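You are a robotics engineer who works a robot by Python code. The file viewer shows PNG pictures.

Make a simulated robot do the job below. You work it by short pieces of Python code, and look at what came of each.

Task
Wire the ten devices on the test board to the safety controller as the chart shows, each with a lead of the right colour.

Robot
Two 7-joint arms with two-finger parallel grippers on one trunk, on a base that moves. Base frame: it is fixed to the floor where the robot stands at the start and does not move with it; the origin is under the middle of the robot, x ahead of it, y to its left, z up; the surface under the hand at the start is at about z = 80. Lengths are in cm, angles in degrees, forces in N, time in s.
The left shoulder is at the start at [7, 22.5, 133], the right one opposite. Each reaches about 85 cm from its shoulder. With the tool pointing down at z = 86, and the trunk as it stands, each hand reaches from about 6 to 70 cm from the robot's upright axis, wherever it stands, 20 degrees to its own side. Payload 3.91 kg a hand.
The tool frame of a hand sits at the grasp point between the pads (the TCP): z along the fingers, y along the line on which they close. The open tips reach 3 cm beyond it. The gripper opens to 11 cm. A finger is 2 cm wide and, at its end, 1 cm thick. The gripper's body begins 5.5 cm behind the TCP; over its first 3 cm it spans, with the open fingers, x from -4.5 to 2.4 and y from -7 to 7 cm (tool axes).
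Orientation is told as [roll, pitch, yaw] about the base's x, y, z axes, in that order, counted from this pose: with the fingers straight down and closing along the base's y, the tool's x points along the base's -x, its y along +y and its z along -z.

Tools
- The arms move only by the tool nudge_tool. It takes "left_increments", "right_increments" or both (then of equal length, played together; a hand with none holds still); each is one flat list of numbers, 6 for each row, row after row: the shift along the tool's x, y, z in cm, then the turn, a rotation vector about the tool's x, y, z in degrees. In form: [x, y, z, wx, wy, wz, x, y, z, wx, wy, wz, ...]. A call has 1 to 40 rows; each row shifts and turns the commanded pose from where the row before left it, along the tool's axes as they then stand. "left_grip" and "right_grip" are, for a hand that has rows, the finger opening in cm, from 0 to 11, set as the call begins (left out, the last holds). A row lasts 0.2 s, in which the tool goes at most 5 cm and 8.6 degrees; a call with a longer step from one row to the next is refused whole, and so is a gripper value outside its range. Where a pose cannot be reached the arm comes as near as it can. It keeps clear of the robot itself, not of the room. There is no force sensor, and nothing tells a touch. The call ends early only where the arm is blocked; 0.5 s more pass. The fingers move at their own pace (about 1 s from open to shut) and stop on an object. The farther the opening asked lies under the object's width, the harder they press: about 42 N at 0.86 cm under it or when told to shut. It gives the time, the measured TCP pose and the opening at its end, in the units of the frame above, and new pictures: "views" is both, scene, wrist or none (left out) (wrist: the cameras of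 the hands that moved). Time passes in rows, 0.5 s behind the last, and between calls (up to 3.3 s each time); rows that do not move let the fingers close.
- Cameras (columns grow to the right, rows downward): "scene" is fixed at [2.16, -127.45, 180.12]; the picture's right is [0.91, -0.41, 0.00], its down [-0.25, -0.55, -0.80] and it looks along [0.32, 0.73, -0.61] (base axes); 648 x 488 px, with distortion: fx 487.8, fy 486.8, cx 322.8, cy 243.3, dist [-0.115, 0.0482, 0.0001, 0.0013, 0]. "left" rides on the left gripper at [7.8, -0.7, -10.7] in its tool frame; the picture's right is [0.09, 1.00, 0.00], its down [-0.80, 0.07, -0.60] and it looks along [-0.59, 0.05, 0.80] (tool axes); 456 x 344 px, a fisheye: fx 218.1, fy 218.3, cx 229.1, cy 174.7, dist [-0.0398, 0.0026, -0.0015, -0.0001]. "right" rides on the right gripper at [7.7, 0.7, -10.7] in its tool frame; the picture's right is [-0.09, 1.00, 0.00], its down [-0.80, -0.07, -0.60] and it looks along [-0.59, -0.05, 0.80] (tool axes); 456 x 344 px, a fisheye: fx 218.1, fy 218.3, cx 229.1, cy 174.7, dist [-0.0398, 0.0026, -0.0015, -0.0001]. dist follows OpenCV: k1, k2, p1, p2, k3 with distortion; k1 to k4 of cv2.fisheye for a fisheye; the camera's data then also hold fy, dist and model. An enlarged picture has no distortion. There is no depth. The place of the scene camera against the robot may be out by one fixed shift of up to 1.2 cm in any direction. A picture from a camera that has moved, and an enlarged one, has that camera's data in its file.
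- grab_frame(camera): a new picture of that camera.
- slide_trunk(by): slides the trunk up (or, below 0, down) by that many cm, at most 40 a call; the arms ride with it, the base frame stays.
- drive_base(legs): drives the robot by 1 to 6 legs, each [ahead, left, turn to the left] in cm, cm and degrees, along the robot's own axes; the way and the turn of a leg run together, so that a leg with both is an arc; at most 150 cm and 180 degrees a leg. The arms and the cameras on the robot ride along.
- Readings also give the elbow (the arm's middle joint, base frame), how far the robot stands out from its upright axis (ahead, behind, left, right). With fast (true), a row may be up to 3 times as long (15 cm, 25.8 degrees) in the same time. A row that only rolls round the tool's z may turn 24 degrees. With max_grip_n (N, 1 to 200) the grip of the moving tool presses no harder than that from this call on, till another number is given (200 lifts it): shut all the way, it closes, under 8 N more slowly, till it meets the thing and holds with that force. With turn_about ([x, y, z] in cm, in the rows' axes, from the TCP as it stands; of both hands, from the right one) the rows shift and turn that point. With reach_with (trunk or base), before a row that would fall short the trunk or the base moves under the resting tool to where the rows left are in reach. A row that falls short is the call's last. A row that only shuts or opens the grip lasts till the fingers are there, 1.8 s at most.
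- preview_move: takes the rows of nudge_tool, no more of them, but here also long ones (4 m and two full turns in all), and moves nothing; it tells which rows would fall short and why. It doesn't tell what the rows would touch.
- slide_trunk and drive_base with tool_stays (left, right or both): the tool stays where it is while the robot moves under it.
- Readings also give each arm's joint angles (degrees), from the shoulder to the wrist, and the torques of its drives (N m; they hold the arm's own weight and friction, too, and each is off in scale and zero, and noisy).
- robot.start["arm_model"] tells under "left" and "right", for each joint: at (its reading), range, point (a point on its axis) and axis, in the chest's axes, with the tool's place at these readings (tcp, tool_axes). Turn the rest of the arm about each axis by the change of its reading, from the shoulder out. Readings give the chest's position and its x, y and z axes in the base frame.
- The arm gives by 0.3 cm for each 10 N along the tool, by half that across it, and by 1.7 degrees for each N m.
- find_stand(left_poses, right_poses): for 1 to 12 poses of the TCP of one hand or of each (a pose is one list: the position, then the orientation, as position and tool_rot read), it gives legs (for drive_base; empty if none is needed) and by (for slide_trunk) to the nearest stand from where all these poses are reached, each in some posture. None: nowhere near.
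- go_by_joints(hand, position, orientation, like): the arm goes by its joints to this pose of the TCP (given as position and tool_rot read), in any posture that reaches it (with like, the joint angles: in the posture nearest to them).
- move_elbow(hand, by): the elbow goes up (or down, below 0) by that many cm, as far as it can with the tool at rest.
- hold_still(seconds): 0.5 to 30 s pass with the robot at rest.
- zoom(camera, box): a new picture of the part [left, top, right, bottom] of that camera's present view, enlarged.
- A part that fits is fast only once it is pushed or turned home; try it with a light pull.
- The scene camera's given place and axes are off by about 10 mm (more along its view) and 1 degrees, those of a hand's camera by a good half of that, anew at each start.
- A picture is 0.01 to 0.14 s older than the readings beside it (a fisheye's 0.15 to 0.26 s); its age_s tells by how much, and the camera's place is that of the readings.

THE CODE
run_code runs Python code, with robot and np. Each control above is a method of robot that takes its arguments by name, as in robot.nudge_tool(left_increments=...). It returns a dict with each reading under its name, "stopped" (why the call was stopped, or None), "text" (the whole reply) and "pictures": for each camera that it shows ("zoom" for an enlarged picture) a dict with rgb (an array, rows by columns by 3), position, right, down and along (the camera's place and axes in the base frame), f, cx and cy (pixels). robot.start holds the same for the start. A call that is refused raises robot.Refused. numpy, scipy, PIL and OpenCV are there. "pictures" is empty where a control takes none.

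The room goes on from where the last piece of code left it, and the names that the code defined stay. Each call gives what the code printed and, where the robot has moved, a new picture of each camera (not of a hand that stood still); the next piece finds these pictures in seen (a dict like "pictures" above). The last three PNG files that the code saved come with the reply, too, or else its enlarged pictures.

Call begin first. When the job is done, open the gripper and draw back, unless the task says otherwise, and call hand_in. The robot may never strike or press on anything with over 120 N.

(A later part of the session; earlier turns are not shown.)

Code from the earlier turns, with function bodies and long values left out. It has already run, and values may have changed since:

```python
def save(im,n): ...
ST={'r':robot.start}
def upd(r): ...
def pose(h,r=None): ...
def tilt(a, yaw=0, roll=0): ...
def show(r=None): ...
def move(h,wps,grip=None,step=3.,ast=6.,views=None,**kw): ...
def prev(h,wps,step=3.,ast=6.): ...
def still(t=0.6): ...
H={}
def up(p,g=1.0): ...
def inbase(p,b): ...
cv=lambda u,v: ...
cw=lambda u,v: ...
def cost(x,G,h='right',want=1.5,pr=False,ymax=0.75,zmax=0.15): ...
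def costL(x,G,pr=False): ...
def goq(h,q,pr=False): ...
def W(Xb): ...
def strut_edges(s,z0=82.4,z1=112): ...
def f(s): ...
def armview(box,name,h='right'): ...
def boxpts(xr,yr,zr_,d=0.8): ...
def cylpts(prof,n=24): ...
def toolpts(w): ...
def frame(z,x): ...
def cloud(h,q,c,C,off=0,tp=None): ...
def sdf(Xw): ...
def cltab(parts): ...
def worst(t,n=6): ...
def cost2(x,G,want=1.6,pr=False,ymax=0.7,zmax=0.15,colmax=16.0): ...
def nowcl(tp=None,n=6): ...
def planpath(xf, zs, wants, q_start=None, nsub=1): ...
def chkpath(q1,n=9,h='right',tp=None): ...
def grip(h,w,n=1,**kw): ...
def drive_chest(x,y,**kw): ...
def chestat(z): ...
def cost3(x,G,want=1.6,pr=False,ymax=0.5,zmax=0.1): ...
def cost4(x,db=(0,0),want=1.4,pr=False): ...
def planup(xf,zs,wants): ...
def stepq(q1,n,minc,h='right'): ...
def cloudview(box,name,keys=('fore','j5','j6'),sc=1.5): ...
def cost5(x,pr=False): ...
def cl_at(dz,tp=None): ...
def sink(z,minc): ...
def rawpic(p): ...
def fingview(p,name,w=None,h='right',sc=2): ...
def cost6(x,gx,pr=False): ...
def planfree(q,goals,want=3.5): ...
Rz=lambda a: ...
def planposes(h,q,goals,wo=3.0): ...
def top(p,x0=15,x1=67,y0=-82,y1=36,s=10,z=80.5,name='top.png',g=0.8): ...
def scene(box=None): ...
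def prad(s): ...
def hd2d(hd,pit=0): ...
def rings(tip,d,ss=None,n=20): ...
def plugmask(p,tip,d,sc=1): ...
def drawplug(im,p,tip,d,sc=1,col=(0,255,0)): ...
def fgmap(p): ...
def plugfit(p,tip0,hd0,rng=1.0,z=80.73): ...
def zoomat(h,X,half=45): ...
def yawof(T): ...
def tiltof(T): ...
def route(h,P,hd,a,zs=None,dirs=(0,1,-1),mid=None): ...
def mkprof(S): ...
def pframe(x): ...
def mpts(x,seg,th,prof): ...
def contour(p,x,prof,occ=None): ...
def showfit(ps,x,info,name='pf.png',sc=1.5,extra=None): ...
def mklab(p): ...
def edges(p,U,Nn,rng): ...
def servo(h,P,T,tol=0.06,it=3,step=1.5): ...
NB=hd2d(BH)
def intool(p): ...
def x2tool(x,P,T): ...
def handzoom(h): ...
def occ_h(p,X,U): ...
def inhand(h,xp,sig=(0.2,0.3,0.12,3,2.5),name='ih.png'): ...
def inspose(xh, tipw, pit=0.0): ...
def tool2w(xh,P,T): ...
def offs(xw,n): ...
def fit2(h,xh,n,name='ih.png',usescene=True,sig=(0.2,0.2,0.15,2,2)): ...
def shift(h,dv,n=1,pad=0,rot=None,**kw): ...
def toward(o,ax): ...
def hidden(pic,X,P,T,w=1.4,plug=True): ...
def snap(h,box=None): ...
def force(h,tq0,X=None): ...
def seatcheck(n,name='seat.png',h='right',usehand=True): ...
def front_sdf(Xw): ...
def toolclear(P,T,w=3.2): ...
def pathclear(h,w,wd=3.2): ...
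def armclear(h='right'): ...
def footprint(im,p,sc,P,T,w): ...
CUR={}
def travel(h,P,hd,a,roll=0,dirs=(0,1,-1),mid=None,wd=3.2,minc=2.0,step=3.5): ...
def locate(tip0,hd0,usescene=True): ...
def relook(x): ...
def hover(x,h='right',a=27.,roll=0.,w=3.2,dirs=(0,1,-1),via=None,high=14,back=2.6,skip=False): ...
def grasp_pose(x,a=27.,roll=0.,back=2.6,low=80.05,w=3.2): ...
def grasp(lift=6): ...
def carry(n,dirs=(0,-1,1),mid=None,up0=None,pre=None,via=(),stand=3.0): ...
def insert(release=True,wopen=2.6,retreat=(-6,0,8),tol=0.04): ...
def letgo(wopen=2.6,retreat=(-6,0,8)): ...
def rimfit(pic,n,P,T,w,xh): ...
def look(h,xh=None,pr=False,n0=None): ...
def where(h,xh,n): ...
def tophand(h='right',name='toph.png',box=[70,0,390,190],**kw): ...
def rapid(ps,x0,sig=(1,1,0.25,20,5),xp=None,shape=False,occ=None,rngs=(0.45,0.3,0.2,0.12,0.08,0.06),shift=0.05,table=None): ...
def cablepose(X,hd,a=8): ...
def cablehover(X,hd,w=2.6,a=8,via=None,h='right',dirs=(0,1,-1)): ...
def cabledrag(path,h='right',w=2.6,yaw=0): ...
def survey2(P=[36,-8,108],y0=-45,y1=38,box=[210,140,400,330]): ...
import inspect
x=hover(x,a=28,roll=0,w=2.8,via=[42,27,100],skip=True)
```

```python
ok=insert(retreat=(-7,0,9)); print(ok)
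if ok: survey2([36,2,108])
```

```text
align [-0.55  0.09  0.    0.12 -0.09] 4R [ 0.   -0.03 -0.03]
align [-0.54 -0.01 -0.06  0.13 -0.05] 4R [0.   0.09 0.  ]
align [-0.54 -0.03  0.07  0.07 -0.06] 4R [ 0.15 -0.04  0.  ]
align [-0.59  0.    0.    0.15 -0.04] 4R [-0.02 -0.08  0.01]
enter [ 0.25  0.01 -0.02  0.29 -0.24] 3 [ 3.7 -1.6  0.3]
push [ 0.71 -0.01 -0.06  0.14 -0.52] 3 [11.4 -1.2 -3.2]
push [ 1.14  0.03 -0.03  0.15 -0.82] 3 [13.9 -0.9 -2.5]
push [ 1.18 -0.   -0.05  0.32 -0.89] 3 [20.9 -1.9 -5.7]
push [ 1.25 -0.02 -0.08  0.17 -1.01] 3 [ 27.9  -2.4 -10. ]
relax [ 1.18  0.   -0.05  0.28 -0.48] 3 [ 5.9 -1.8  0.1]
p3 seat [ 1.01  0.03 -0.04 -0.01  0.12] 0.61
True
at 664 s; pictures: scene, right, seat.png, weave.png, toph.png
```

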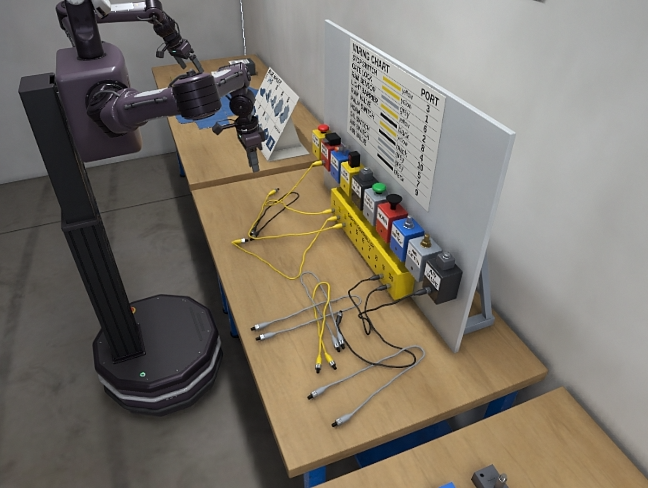

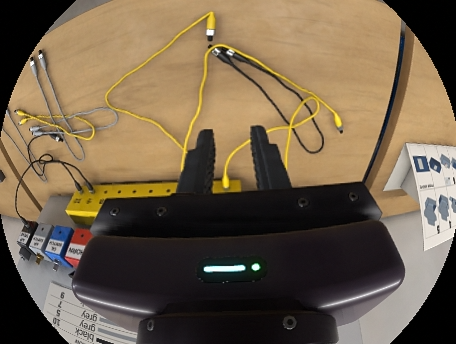

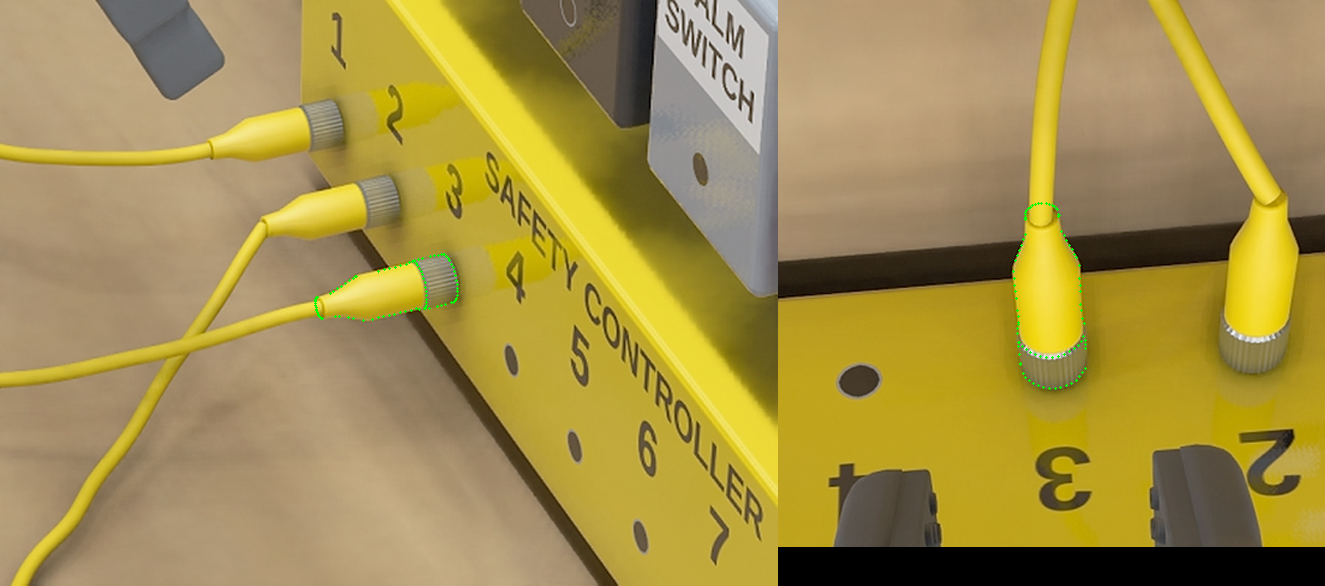

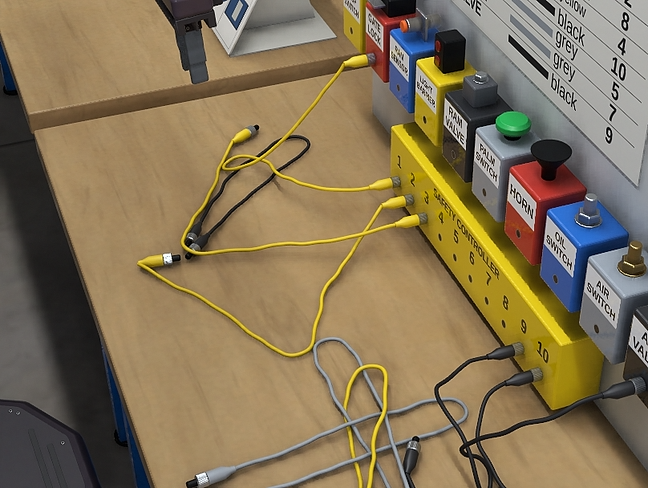

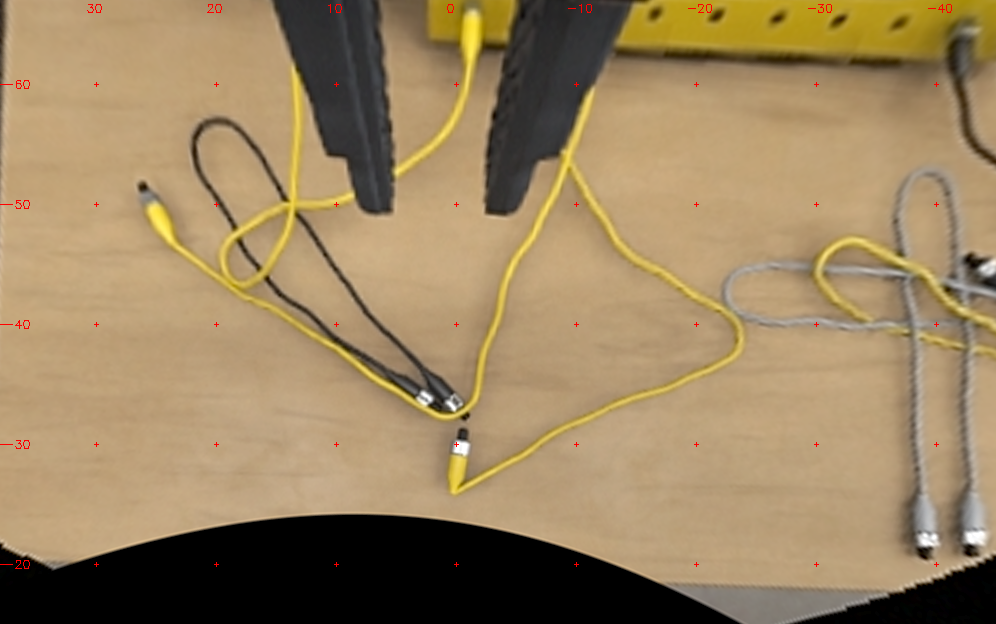

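```python
save(up(zoomat('scene',[42,12,81],75)),'z1.png'); save(up(zoomat('right',[40,10,81],110)),'z2.png')
x=locate([51.5,26.3],32); x=hover(x,a=28,roll=0,w=3.2,via=[40,20,100])
```

```text
scene fit [51.53 25.95 80.73 26.68  1.16] 0.79 0.71
grasp clearance {'body/table': 7.03, 'body/plugs': 14.15, 'body/dev': 14.77}
arm {'j6/plugs': 18.28, 'j6/dev': 19.54} [86.7, 12.6, -123.1, 82.0, -35.3, -18.4, 131.1]
hover fit [51.47 26.03 80.74 27.83  1.6 ] 0.7
at 669 s; pictures: scene, right, z1.png, z2.png, hover.png
```

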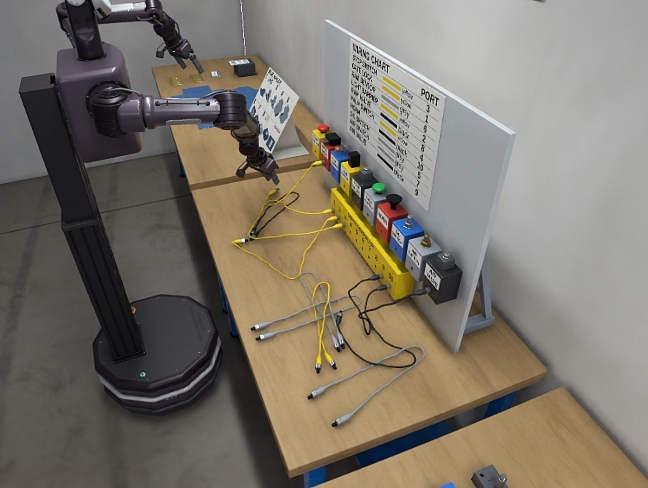

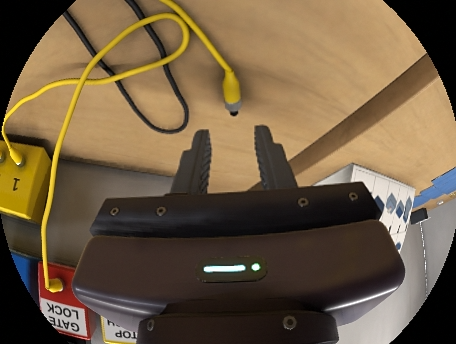

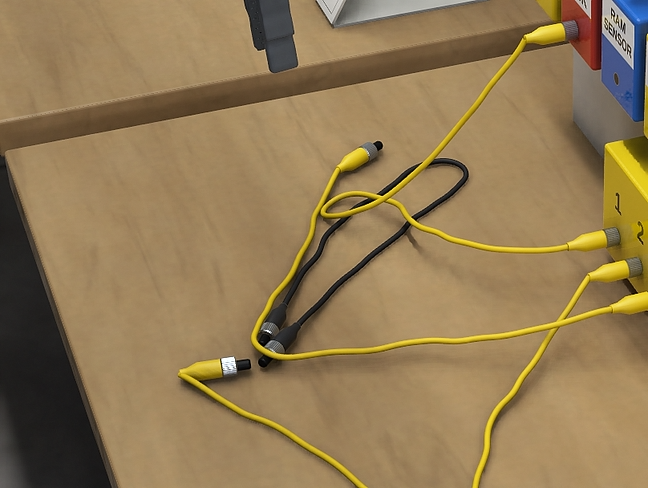

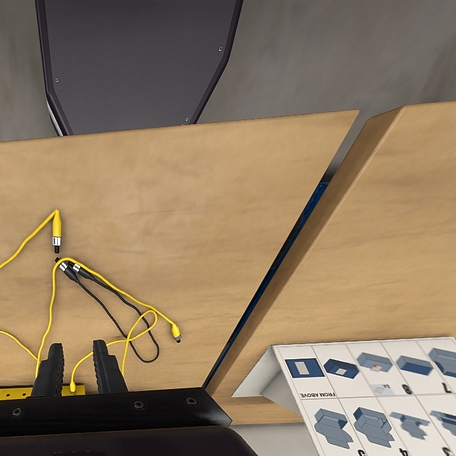

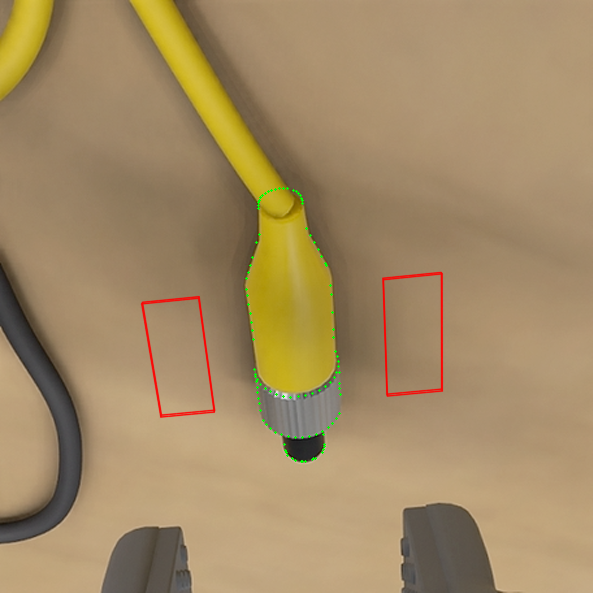

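```python
if grasp(4): carry('STOP',up0=[40,27,92],via=[[36,22,116]],pre=[47,17.5,108])
```

```text
h0 0.16 F down [-0.4  0.1  0.4] width 1.34 1.34 prior [ 4.09  0.03 -2.33  0.3   2.34] inhand [ 4.1   0.02 -2.37  0.33  2.18] 0.71
arm {'j6/dev': 13.87, 'j6/board': 18.27} [96.1, 14.7, -111.4, 75.4, -60.1, -14.7, 153.8] w 1.34
holes 2 e [-0.02 -0.11  0.01  0.04 -0.01 -0.  ] inl 0.77 inhand [ 4.2   0.02 -2.42  0.41  2.51] off [-3.24  0.16 -0.12  0.13  0.32]
at 682 s; pictures: scene, right, ih.png, pre.png
```

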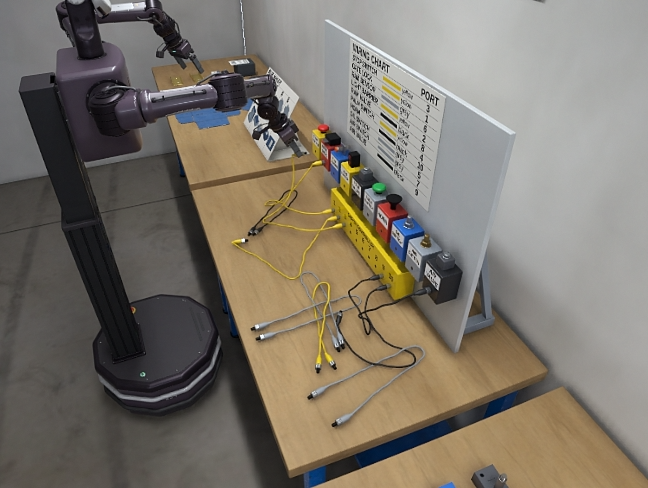

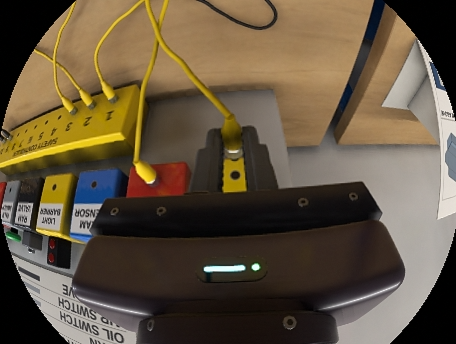

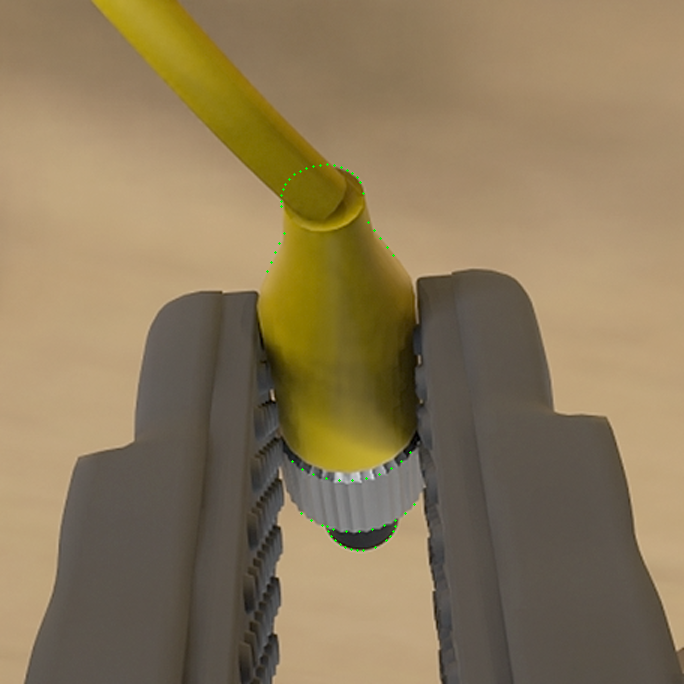

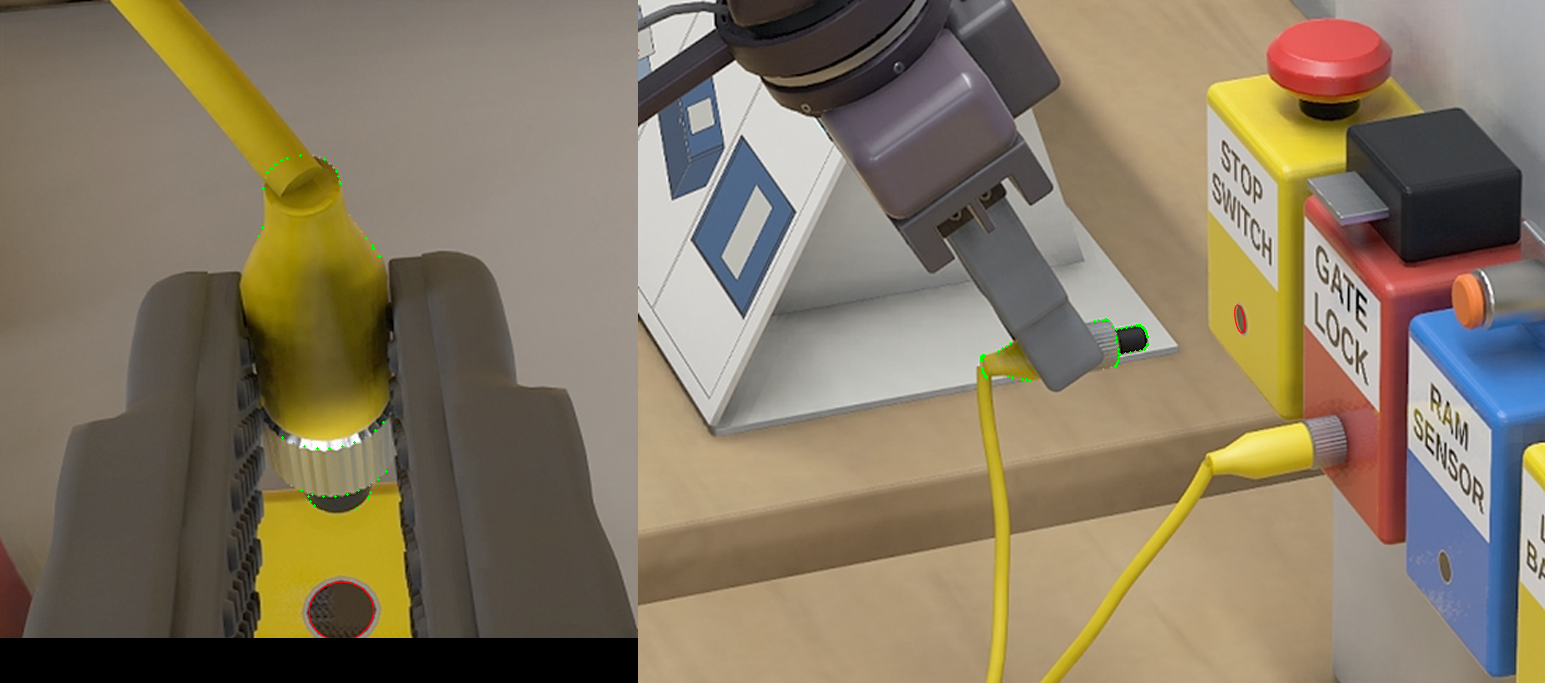

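```python
ok=insert(retreat=(-8,0,5)); print(ok)
if ok: survey2([36,2,108])
```

```text
align [-0.59 -0.08 -0.04  0.02 -0.16] 2R [ 0.01  0.01 -0.04]
align [-0.62 -0.01 -0.03  0.13 -0.15] 2R [-0.    0.02 -0.03]
enter [ 0.39  0.01 -0.03  0.07 -0.42] 1 [ 4.   0.3 -0.7]
push [ 0.66  0.   -0.08  0.27 -0.72] 0 [12.3  1.3 -2.3]
push [ 1.15  0.05 -0.08  0.18 -0.71] 0 [13.3  1.3 -1.8]
push [ 1.26  0.07 -0.09  0.25 -0.94] 0 [19.8  1.9 -3.8]
push [ 1.3  -0.04 -0.03  0.   -1.36] 0 [28.4  2.7 -5.8]
relax [ 1.24  0.03 -0.08 -0.03 -0.54] 0 [ 7.7 -1.4 -0.4]
STOP seat [ 1.35  0.06 -0.11  0.38 -0.66] 0.56
True
at 702 s; pictures: scene, right, seat.png, weave.png, toph.png
```

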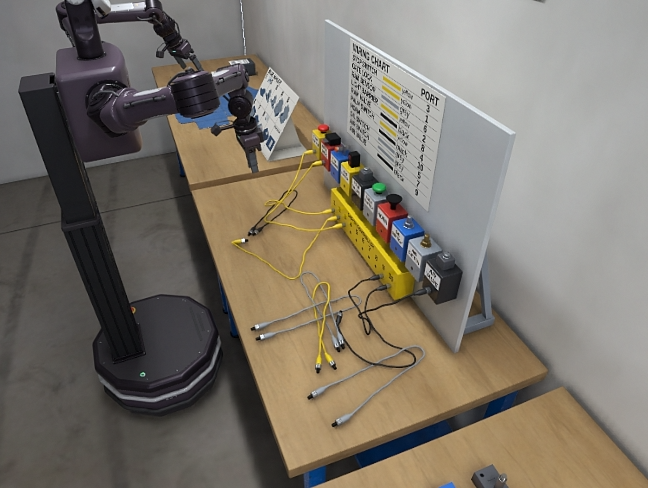

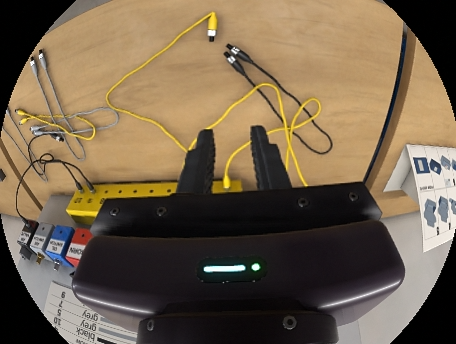

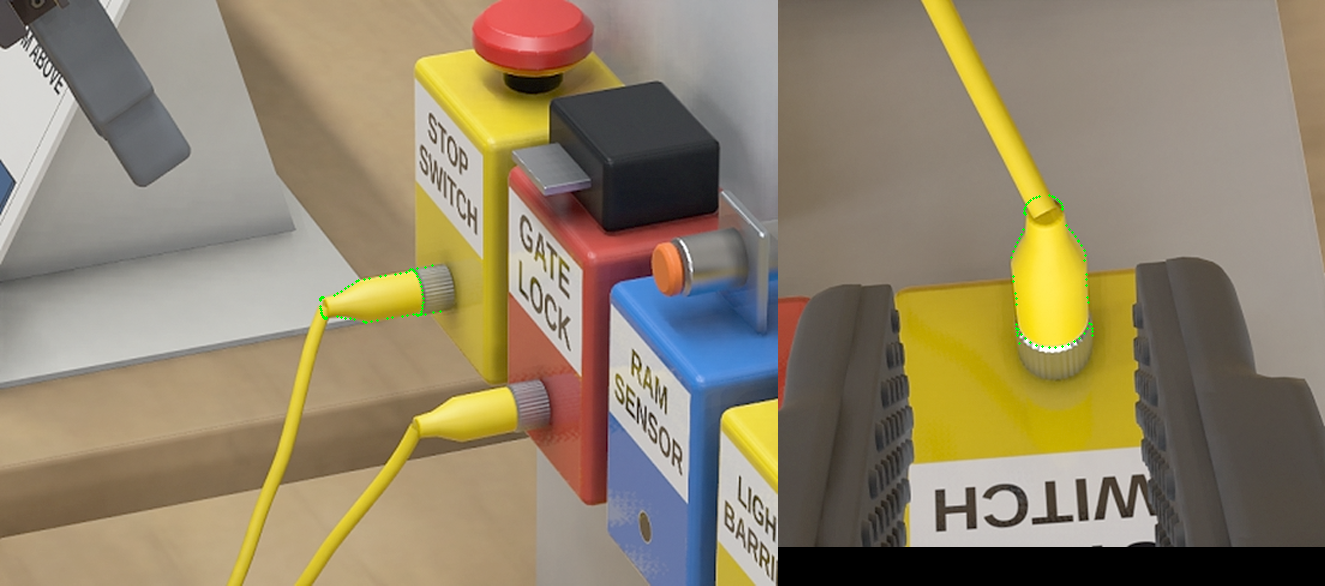

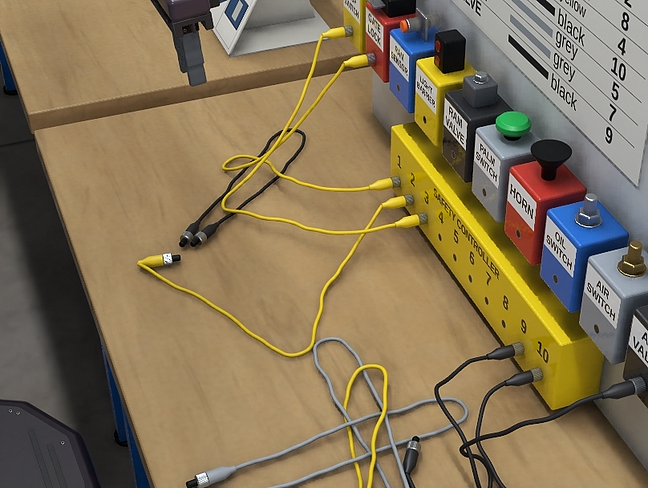

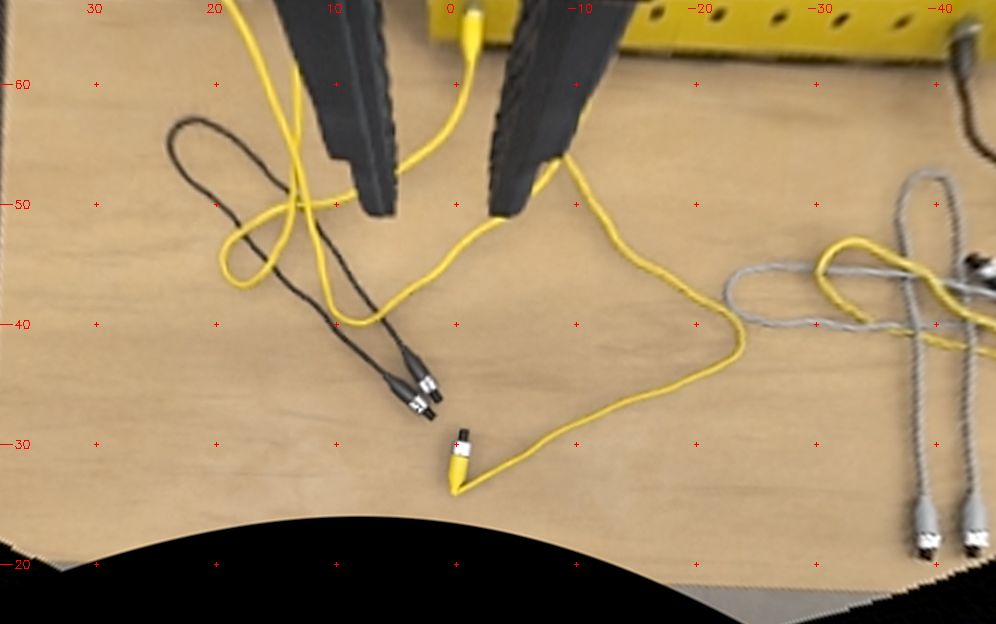

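```python
drive_chest(-7,-14); survey2([34,-48,108],-82,0,[240,250,450,440]); show()
```

```text
left [33.2, 40.23, 117.06] [-2.6, -26.9, 26.6] w 10.99 q [38.0, 116.0, -37.1, 111.9, -61.7, 6.4, 127.9] el [-7.01, 35.61, 141.9]
right [34.02, -47.91, 107.96] [-0.2, -5.0, -0.2] w 2.64 q [124.9, 74.3, -123.2, 119.3, -82.5, 4.5, 133.7] el [8.58, -65.13, 136.1]
t 706.7 base [-7.61, -14.91, 0.5] chest [-7.11, -14.44, 131.41] stopped None
at 707 s; pictures: scene, right, left, weave.png, toph.png
```

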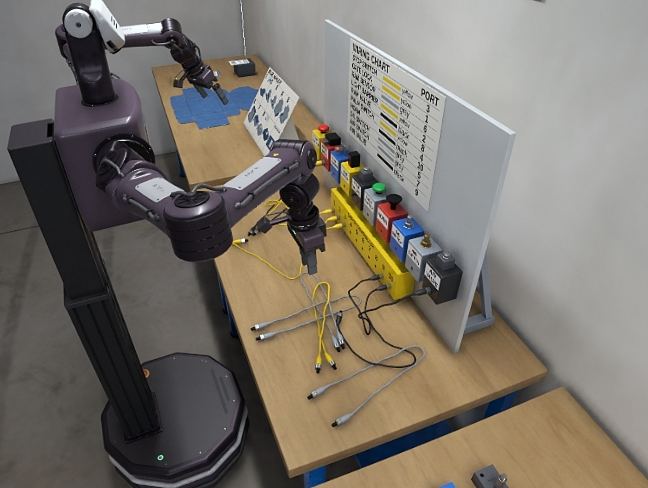

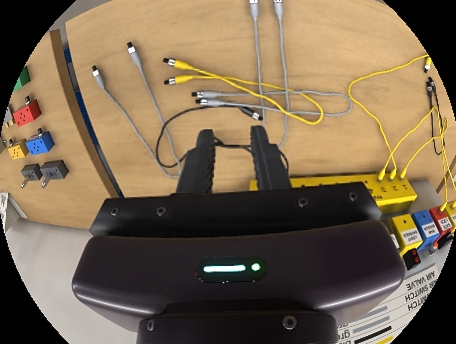

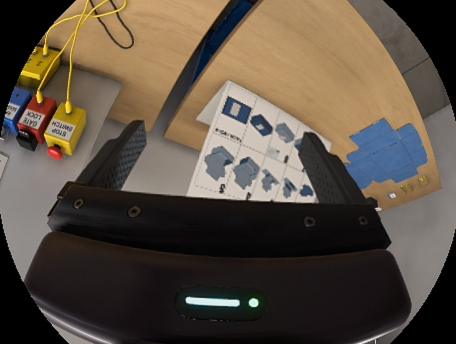

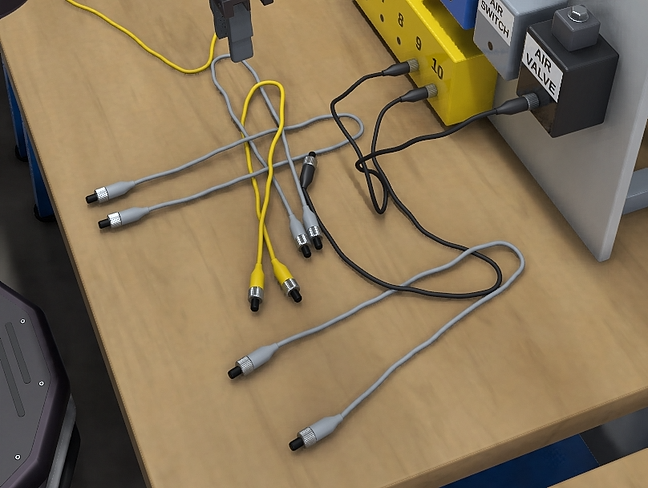

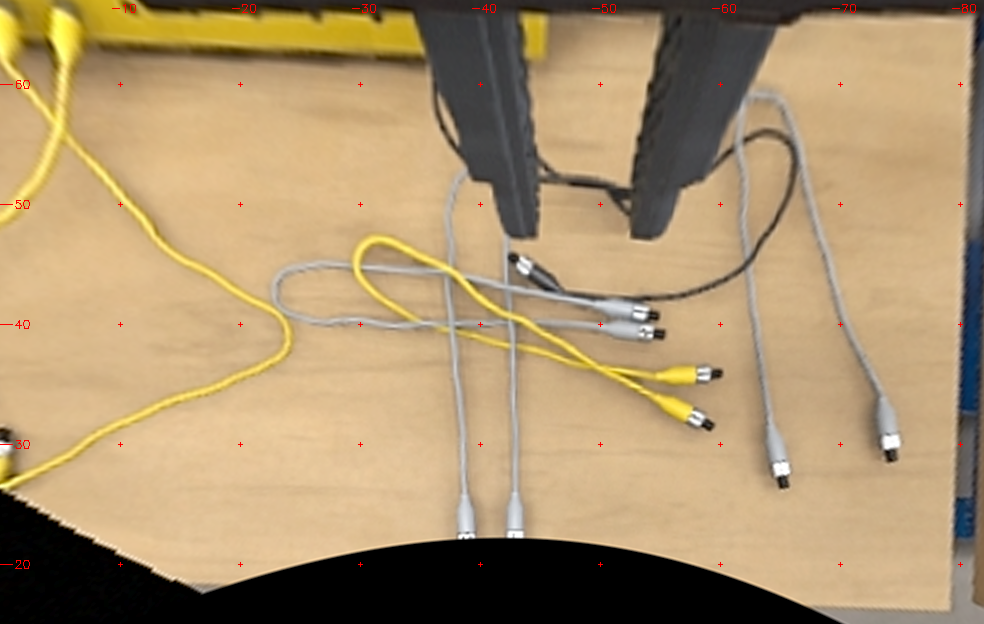

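```python
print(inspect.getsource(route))
x=locate([31.4,-59.4],-120); x=hover(x,a=28,roll=0,w=2.8,via=[34,-52,100])
```

```text
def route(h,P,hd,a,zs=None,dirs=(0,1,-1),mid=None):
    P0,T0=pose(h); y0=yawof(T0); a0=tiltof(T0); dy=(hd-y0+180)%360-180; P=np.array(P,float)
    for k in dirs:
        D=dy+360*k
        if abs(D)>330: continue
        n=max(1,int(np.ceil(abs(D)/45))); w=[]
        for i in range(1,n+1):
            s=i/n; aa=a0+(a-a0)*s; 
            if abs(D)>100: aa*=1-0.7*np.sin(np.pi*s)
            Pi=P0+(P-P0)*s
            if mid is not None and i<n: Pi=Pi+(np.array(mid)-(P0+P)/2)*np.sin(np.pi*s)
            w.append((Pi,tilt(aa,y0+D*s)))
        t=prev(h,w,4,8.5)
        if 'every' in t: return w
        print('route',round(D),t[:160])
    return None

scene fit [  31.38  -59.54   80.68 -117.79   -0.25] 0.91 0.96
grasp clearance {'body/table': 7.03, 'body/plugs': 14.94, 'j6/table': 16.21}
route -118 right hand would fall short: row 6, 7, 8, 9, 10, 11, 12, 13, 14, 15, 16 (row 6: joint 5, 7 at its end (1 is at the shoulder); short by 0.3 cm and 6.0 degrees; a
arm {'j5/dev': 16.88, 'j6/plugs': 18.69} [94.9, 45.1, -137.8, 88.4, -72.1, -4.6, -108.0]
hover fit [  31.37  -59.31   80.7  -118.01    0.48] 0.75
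at 717 s; pictures: scene, right, hover.png
```

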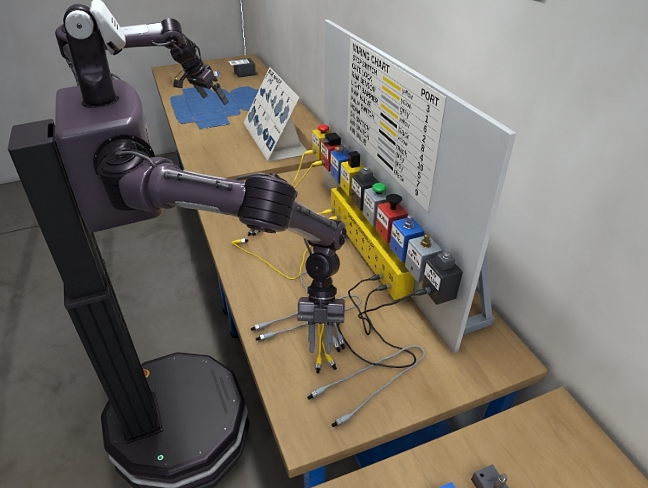

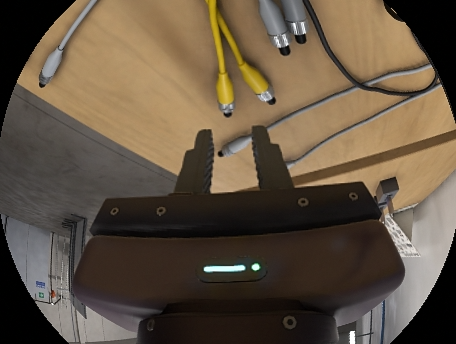

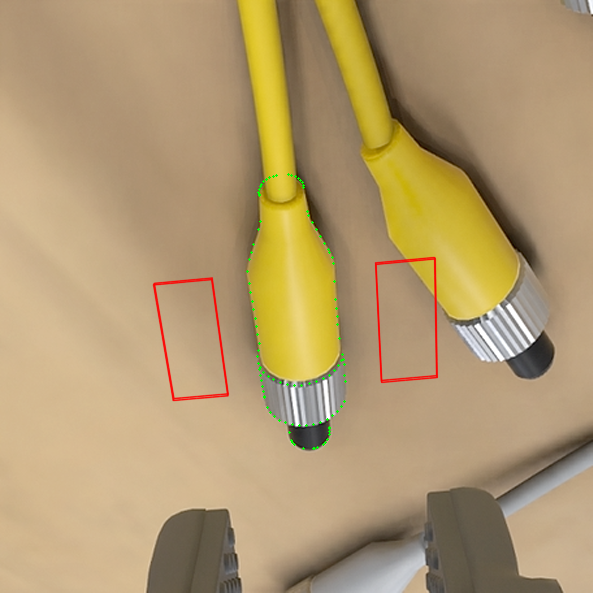

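```python
CUR['w']=2.05; grip('right',2.05); still(0.7); x=relook(x)
if grasp(5): carry('p4',up0=[33,-52,98],pre=[47,-14.7,92],mid=[36,-34,105])
```

```text
hover fit [  31.34  -59.33   80.7  -118.07    0.74] 0.71
h0 0.16 F down [ 0.2  0.1 -0. ] width 1.33 1.33 prior [ 4.09  0.03 -2.32  0.3   2.72] inhand [ 4.04 -0.   -2.41 -0.07  2.49] 0.74
Traceback (most recent call last):
  File "code137", line 2, in <module>
    if grasp(5): carry('p4',up0=[33,-52,98],pre=[47,-14.7,92],mid=[36,-34,105])
                 ~~~~~^^^^^^^^^^^^^^^^^^^^^^^^^^^^^^^^^^^^^^^^^^^^^^^^^^^^^^^^^
  File "code99", line 27, in carry
    if 'every' not in t or min(pc.values())<0.7: raise RuntimeError(str(pc)+t)
                                                 ^^^^^^^^^^^^^^^^^^^^^^^^^^^^^
RuntimeError: {'fing/plugs': 2.16}right hand would fall short: row 2, 3, 4, 5, 6, 7 (row 2: joint 3, 7 at its end (1 is at the shoulder); short by 1.3 cm and 0.0 degrees; another posture of the arm reaches the last pose; with reach_with the robot looks for a place from which the rows are in reach)
at 730 s; pictures: scene, right, hover.png, ih.png
```

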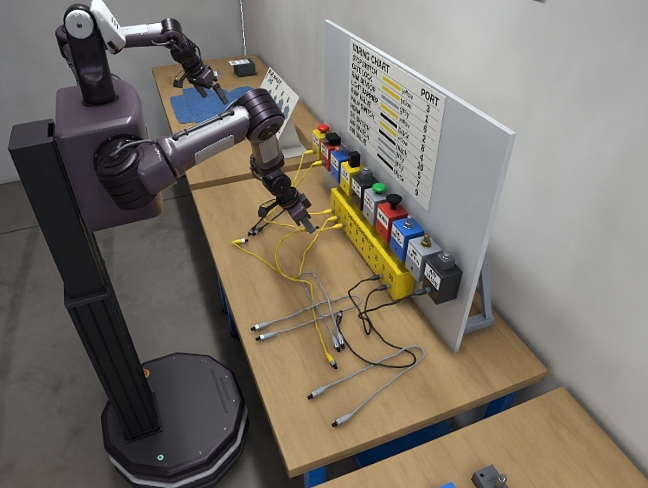

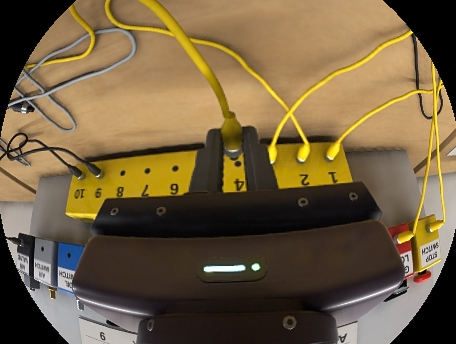

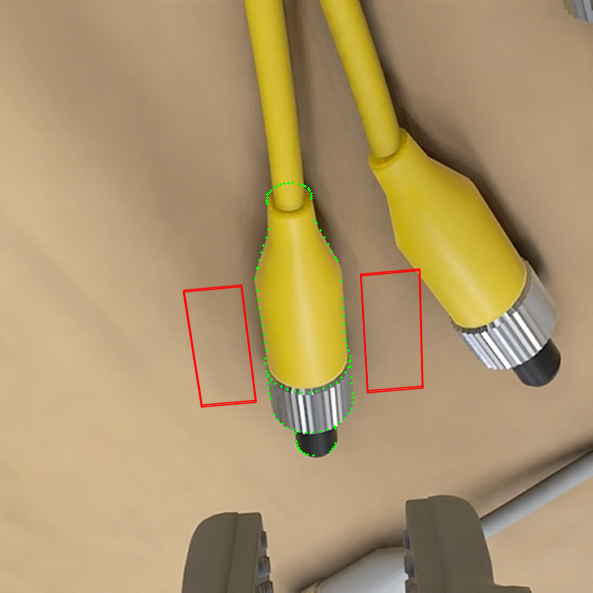

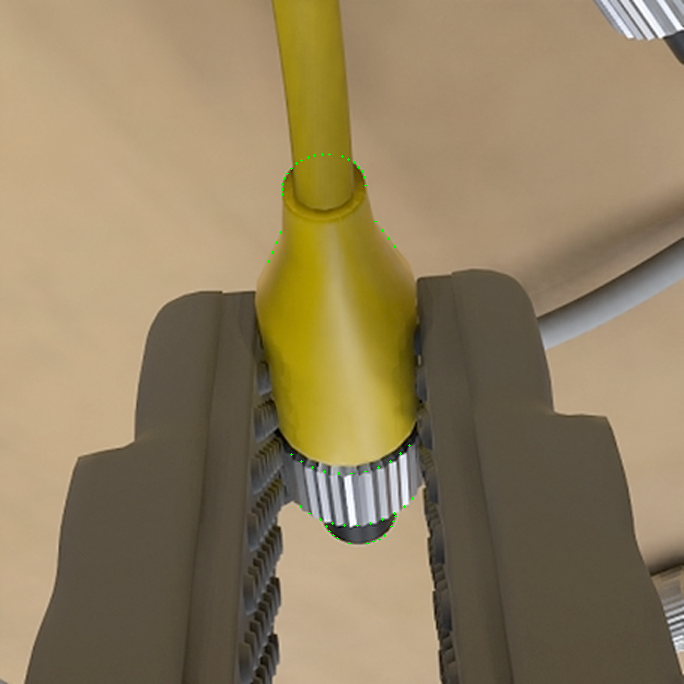

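```python
def finish(n,stand=3.0):
    h=CUR['h']; Pi,Ti=inspose(CUR['xh'],H[n]-stand*NB)
    ww=[(Pi-3*NB+[0,0,1.5 if n[0]=='p' else 0],Ti),(Pi,Ti)]; pc=pathclear(h,ww,1.4); t=prev(h,ww+[(Pi+(stand+2.3)*NB,Ti)])
    if 'every' not in t or min(pc.values())<0.7: raise RuntimeError(str(pc)+t)
    move(h,ww,step=2); still(0.9); print('arm',armclear(h),ST['r'][h+'_joint angles'],'w',ST['r'][h+'_width'])
    CUR['n']=n; CUR['xh'],xw=fit2(h,CUR['xh'],n,name='pre.png')
drive_chest(-7,2,tool_stays='right'); show(); finish('p4')
```

```text
left [33.21, 43.85, 116.95] [-2.7, -26.9, 26.8] w 10.99 q [38.3, 116.3, -36.4, 112.3, -62.4, 6.7, 128.2] el [-7.23, 38.92, 141.59]
right [46.95, -14.54, 92.33] [-0.1, -27.8, -1.9] w 1.33 q [108.9, -3.0, -146.0, 93.5, -35.8, -11.8, -172.5] el [28.72, -30.38, 139.06]
t 731.7 base [-7.26, -10.6, 0.4] chest [-7.12, -10.38, 130.97] stopped None
Traceback (most recent call last):
  File "code138", line 7, in <module>
    drive_chest(-7,2,tool_stays='right'); show(); finish('p4')
                                                  ~~~~~~^^^^^^
  File "code138", line 4, in finish
    if 'every' not in t or min(pc.values())<0.7: raise RuntimeError(str(pc)+t)
                                                 ^^^^^^^^^^^^^^^^^^^^^^^^^^^^^
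RuntimeError: {'fing/plugs': 2.16}right hand would fall short: row 1, 2, 3, 4, 5, 6, 7 (row 1: joint 3, 7 at its end (1 is at the shoulder); short by 1.3 cm and 1.0 degrees; another posture of the arm reaches the last pose; with reach_with the robot looks for a place from which the rows are in reach)
at 732 s; pictures: scene, left
```

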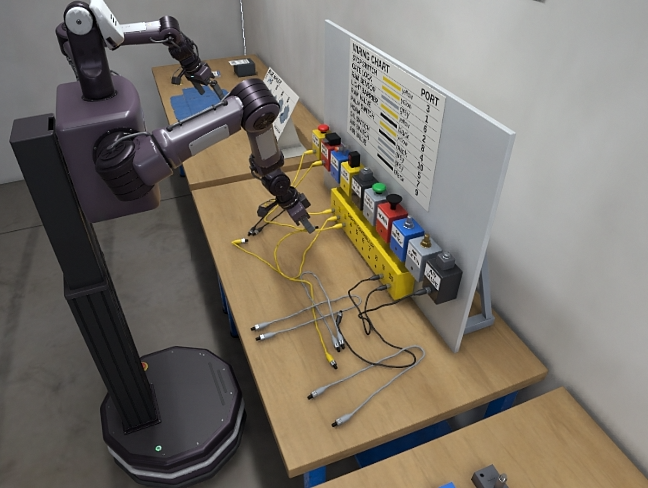

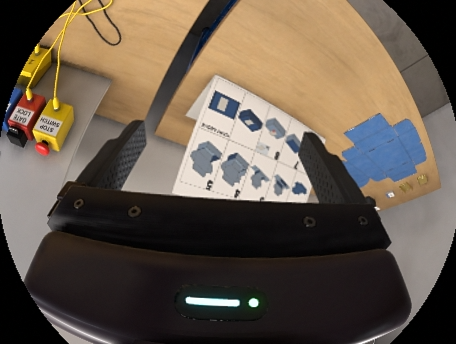

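```python
h='right'; P,T=pose(h); y0=yawof(T); a0=tiltof(T)
ww=[(np.array([40,-24,101.]),T)]+[(np.array([38,-28,104.]),tilt(12,y0-45*i)) for i in range(1,8)]+[(np.array([40,-26,101.]),tilt(a0,y0))]
print(prev(h,ww,4,8.5),pathclear(h,ww,1.4))
```

```text
right hand would fall short: row 3 (row 3: joint 3, 7 at its end (1 is at the shoulder); short by 2.4 cm and 0.0 degrees; another posture of the arm reaches the last pose; with reach_with the robot looks for a place from which the rows are in reach) {'body/dev': 11.14}
at 732 s; pictures: scene
```

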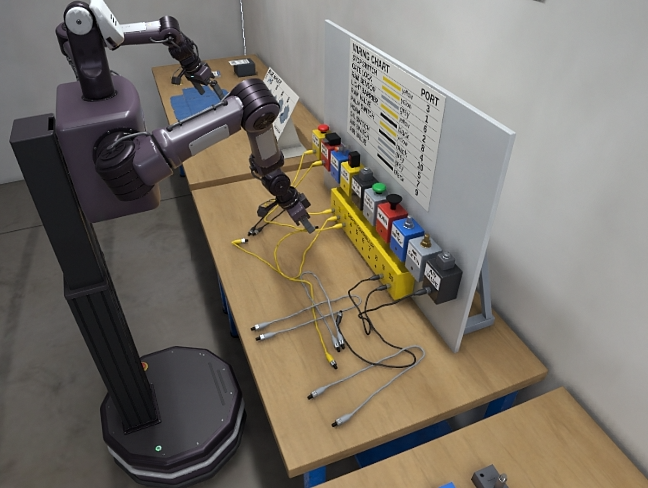

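```python
ww=[(np.array([41,-22,100.]),tilt(22,y0-40))]+[(np.array([38,-28,104.]),tilt(12,y0-45*i)) for i in range(2,8)]+[(np.array([40,-28,101.]),tilt(a0,y0))]
t=prev(h,ww,4,8.5); print(t,pathclear(h,ww,1.4))
if 'every' in t:
    move(h,ww,step=3,ast=8); still(0.8); show(); save(up(scene([230,190,420,380])),'weave.png')
```

```text
every row is in reach {'body/dev': 11.14}
left [33.16, 43.73, 116.97] [-2.6, -26.8, 26.6] w 10.99 q [38.1, 116.1, -36.4, 111.8, -62.3, 6.9, 127.9] el [-7.13, 39.14, 141.42]
right [39.99, -28.02, 100.98] [0.3, -27.8, -1.9] w 1.33 q [95.7, 50.2, -108.7, 122.0, -66.4, -30.9, 160.2] el [20.72, -55.25, 132.32]
t 743.1 base [-7.26, -10.64, 0.4] chest [-7.12, -10.81, 130.91] stopped None
at 743 s; pictures: scene, right, weave.png
```

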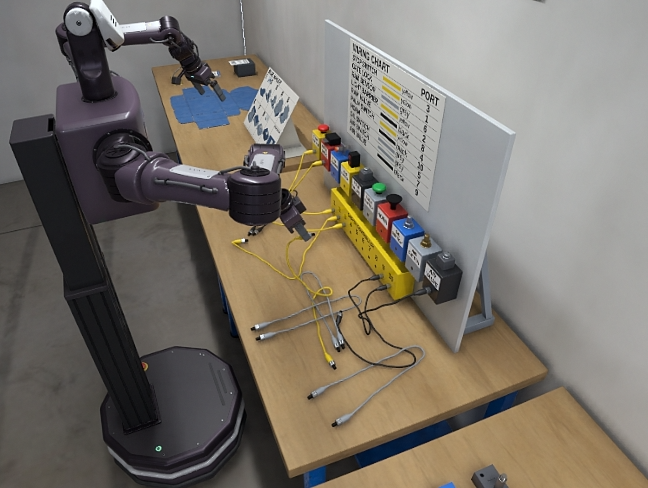

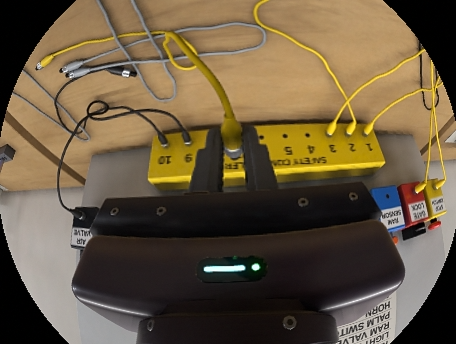

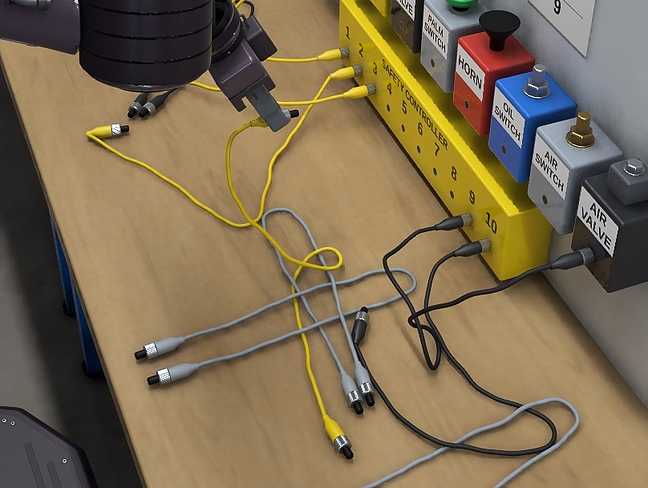

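```python
drive_chest(-7,3,tool_stays='right'); P,T=pose(h); move(h,[(np.array([44,-17,96.]),T),(np.array([49,-14.6,89.5]),T)],step=2.5); finish('p4')
```

```text
arm {'j6/dev': 11.91, 'j5/dev': 12.92} [79.1, 31.1, -112.1, 75.5, -41.0, -22.4, 133.8] w 1.33
holes 4 e [ 0.03 -0.07 -0.15  0.03 -0.    0.04] inl 0.81 inhand [ 3.98  0.02 -2.41  0.37  2.06] off [-3.15  0.01 -0.11  0.49 -0.29]
at 751 s; pictures: scene, right, left, pre.png
```

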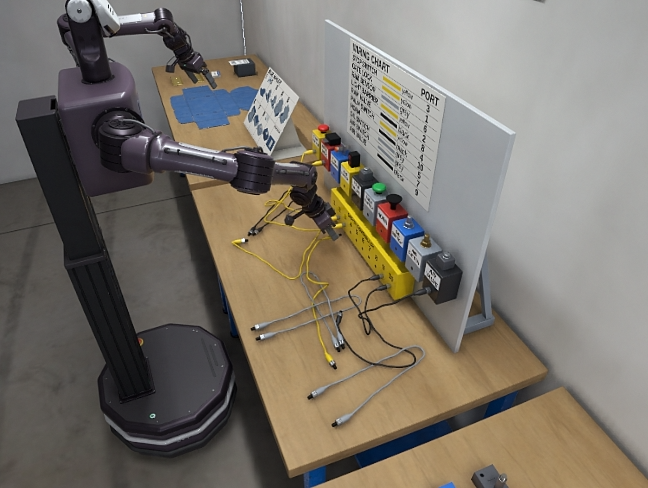

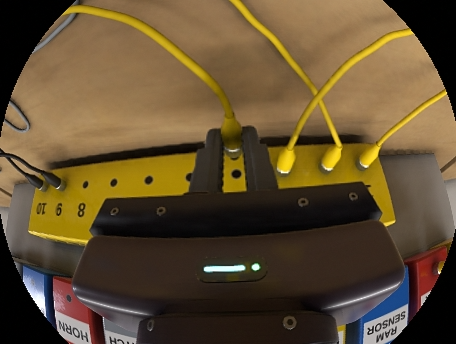

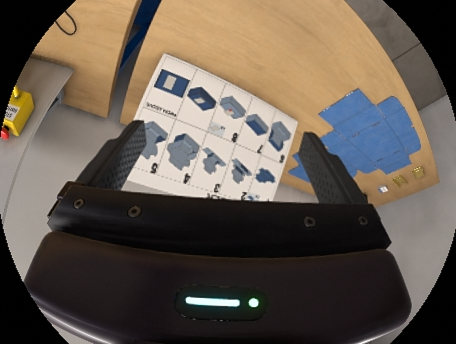

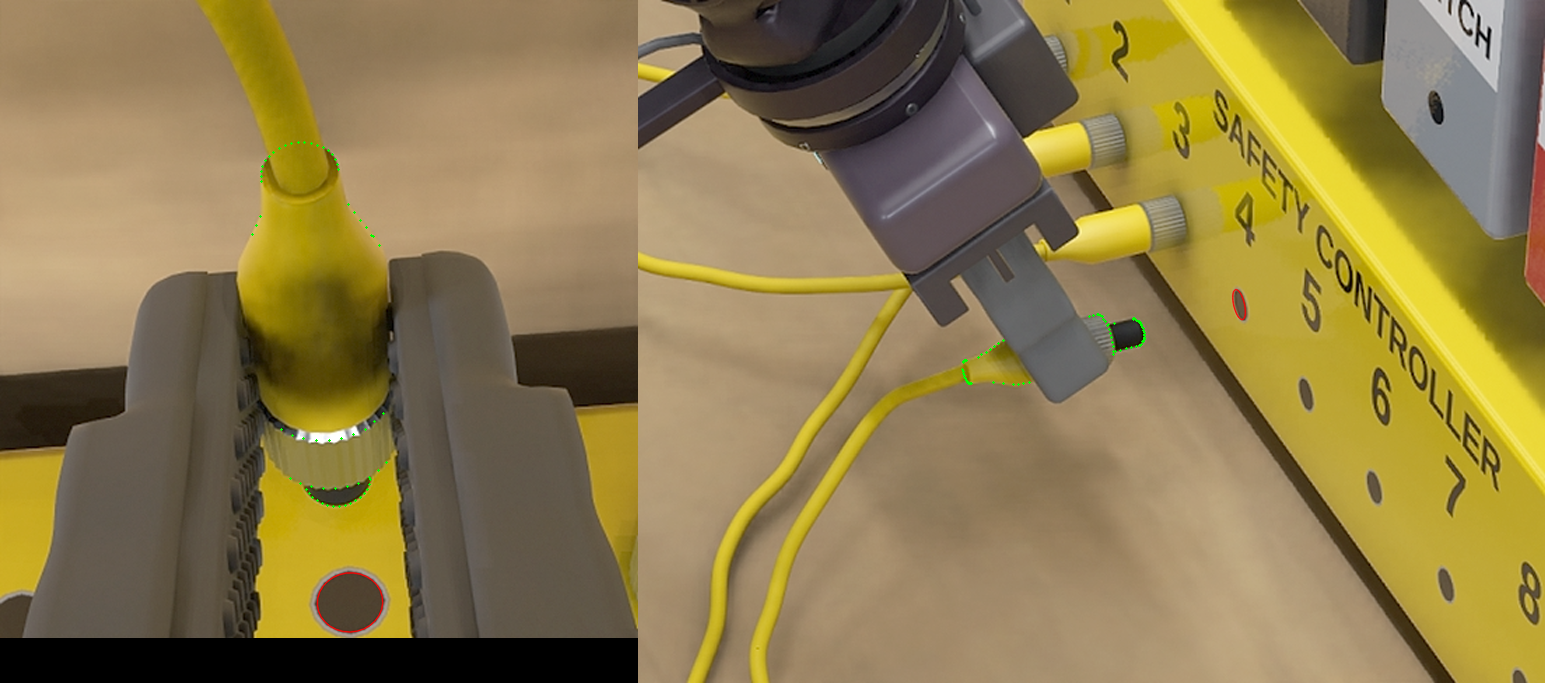

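```python
ok=insert(retreat=(-7,0,9)); print(ok)
if ok: survey2([34,-18,108],-66,16,[220,180,420,380])
```

```text
align [-0.61 -0.07  0.01  0.06  0.07] 4R [-0.03  0.01  0.05]
align [-0.61  0.07 -0.07  0.11  0.06] 4R [-0.04 -0.02 -0.03]
align [-0.55 -0.03  0.02  0.    0.04] 4R [ 0.15  0.05 -0.02]
enter [ 0.29  0.01 -0.02  0.02 -0.14] 4R [ 3.8 -0.4  0. ]
push [ 0.7  -0.01 -0.01  0.32 -0.44] 3 [13.1 -1.3 -4.3]
push [ 1.12  0.01 -0.01  0.21 -0.57] 3 [13.3  0.2 -2.7]
push [ 1.13  0.01 -0.02  0.29 -0.7 ] 3 [22.7  1.2 -8.5]
relax [ 1.11  0.04  0.02  0.12 -0.25] 3 [ 5.2 -0.8  1.6]
p4 seat [ 1.17  0.02 -0.07  0.17 -1.84] 0.62
True
at 770 s; pictures: scene, right, seat.png, weave.png, toph.png
```

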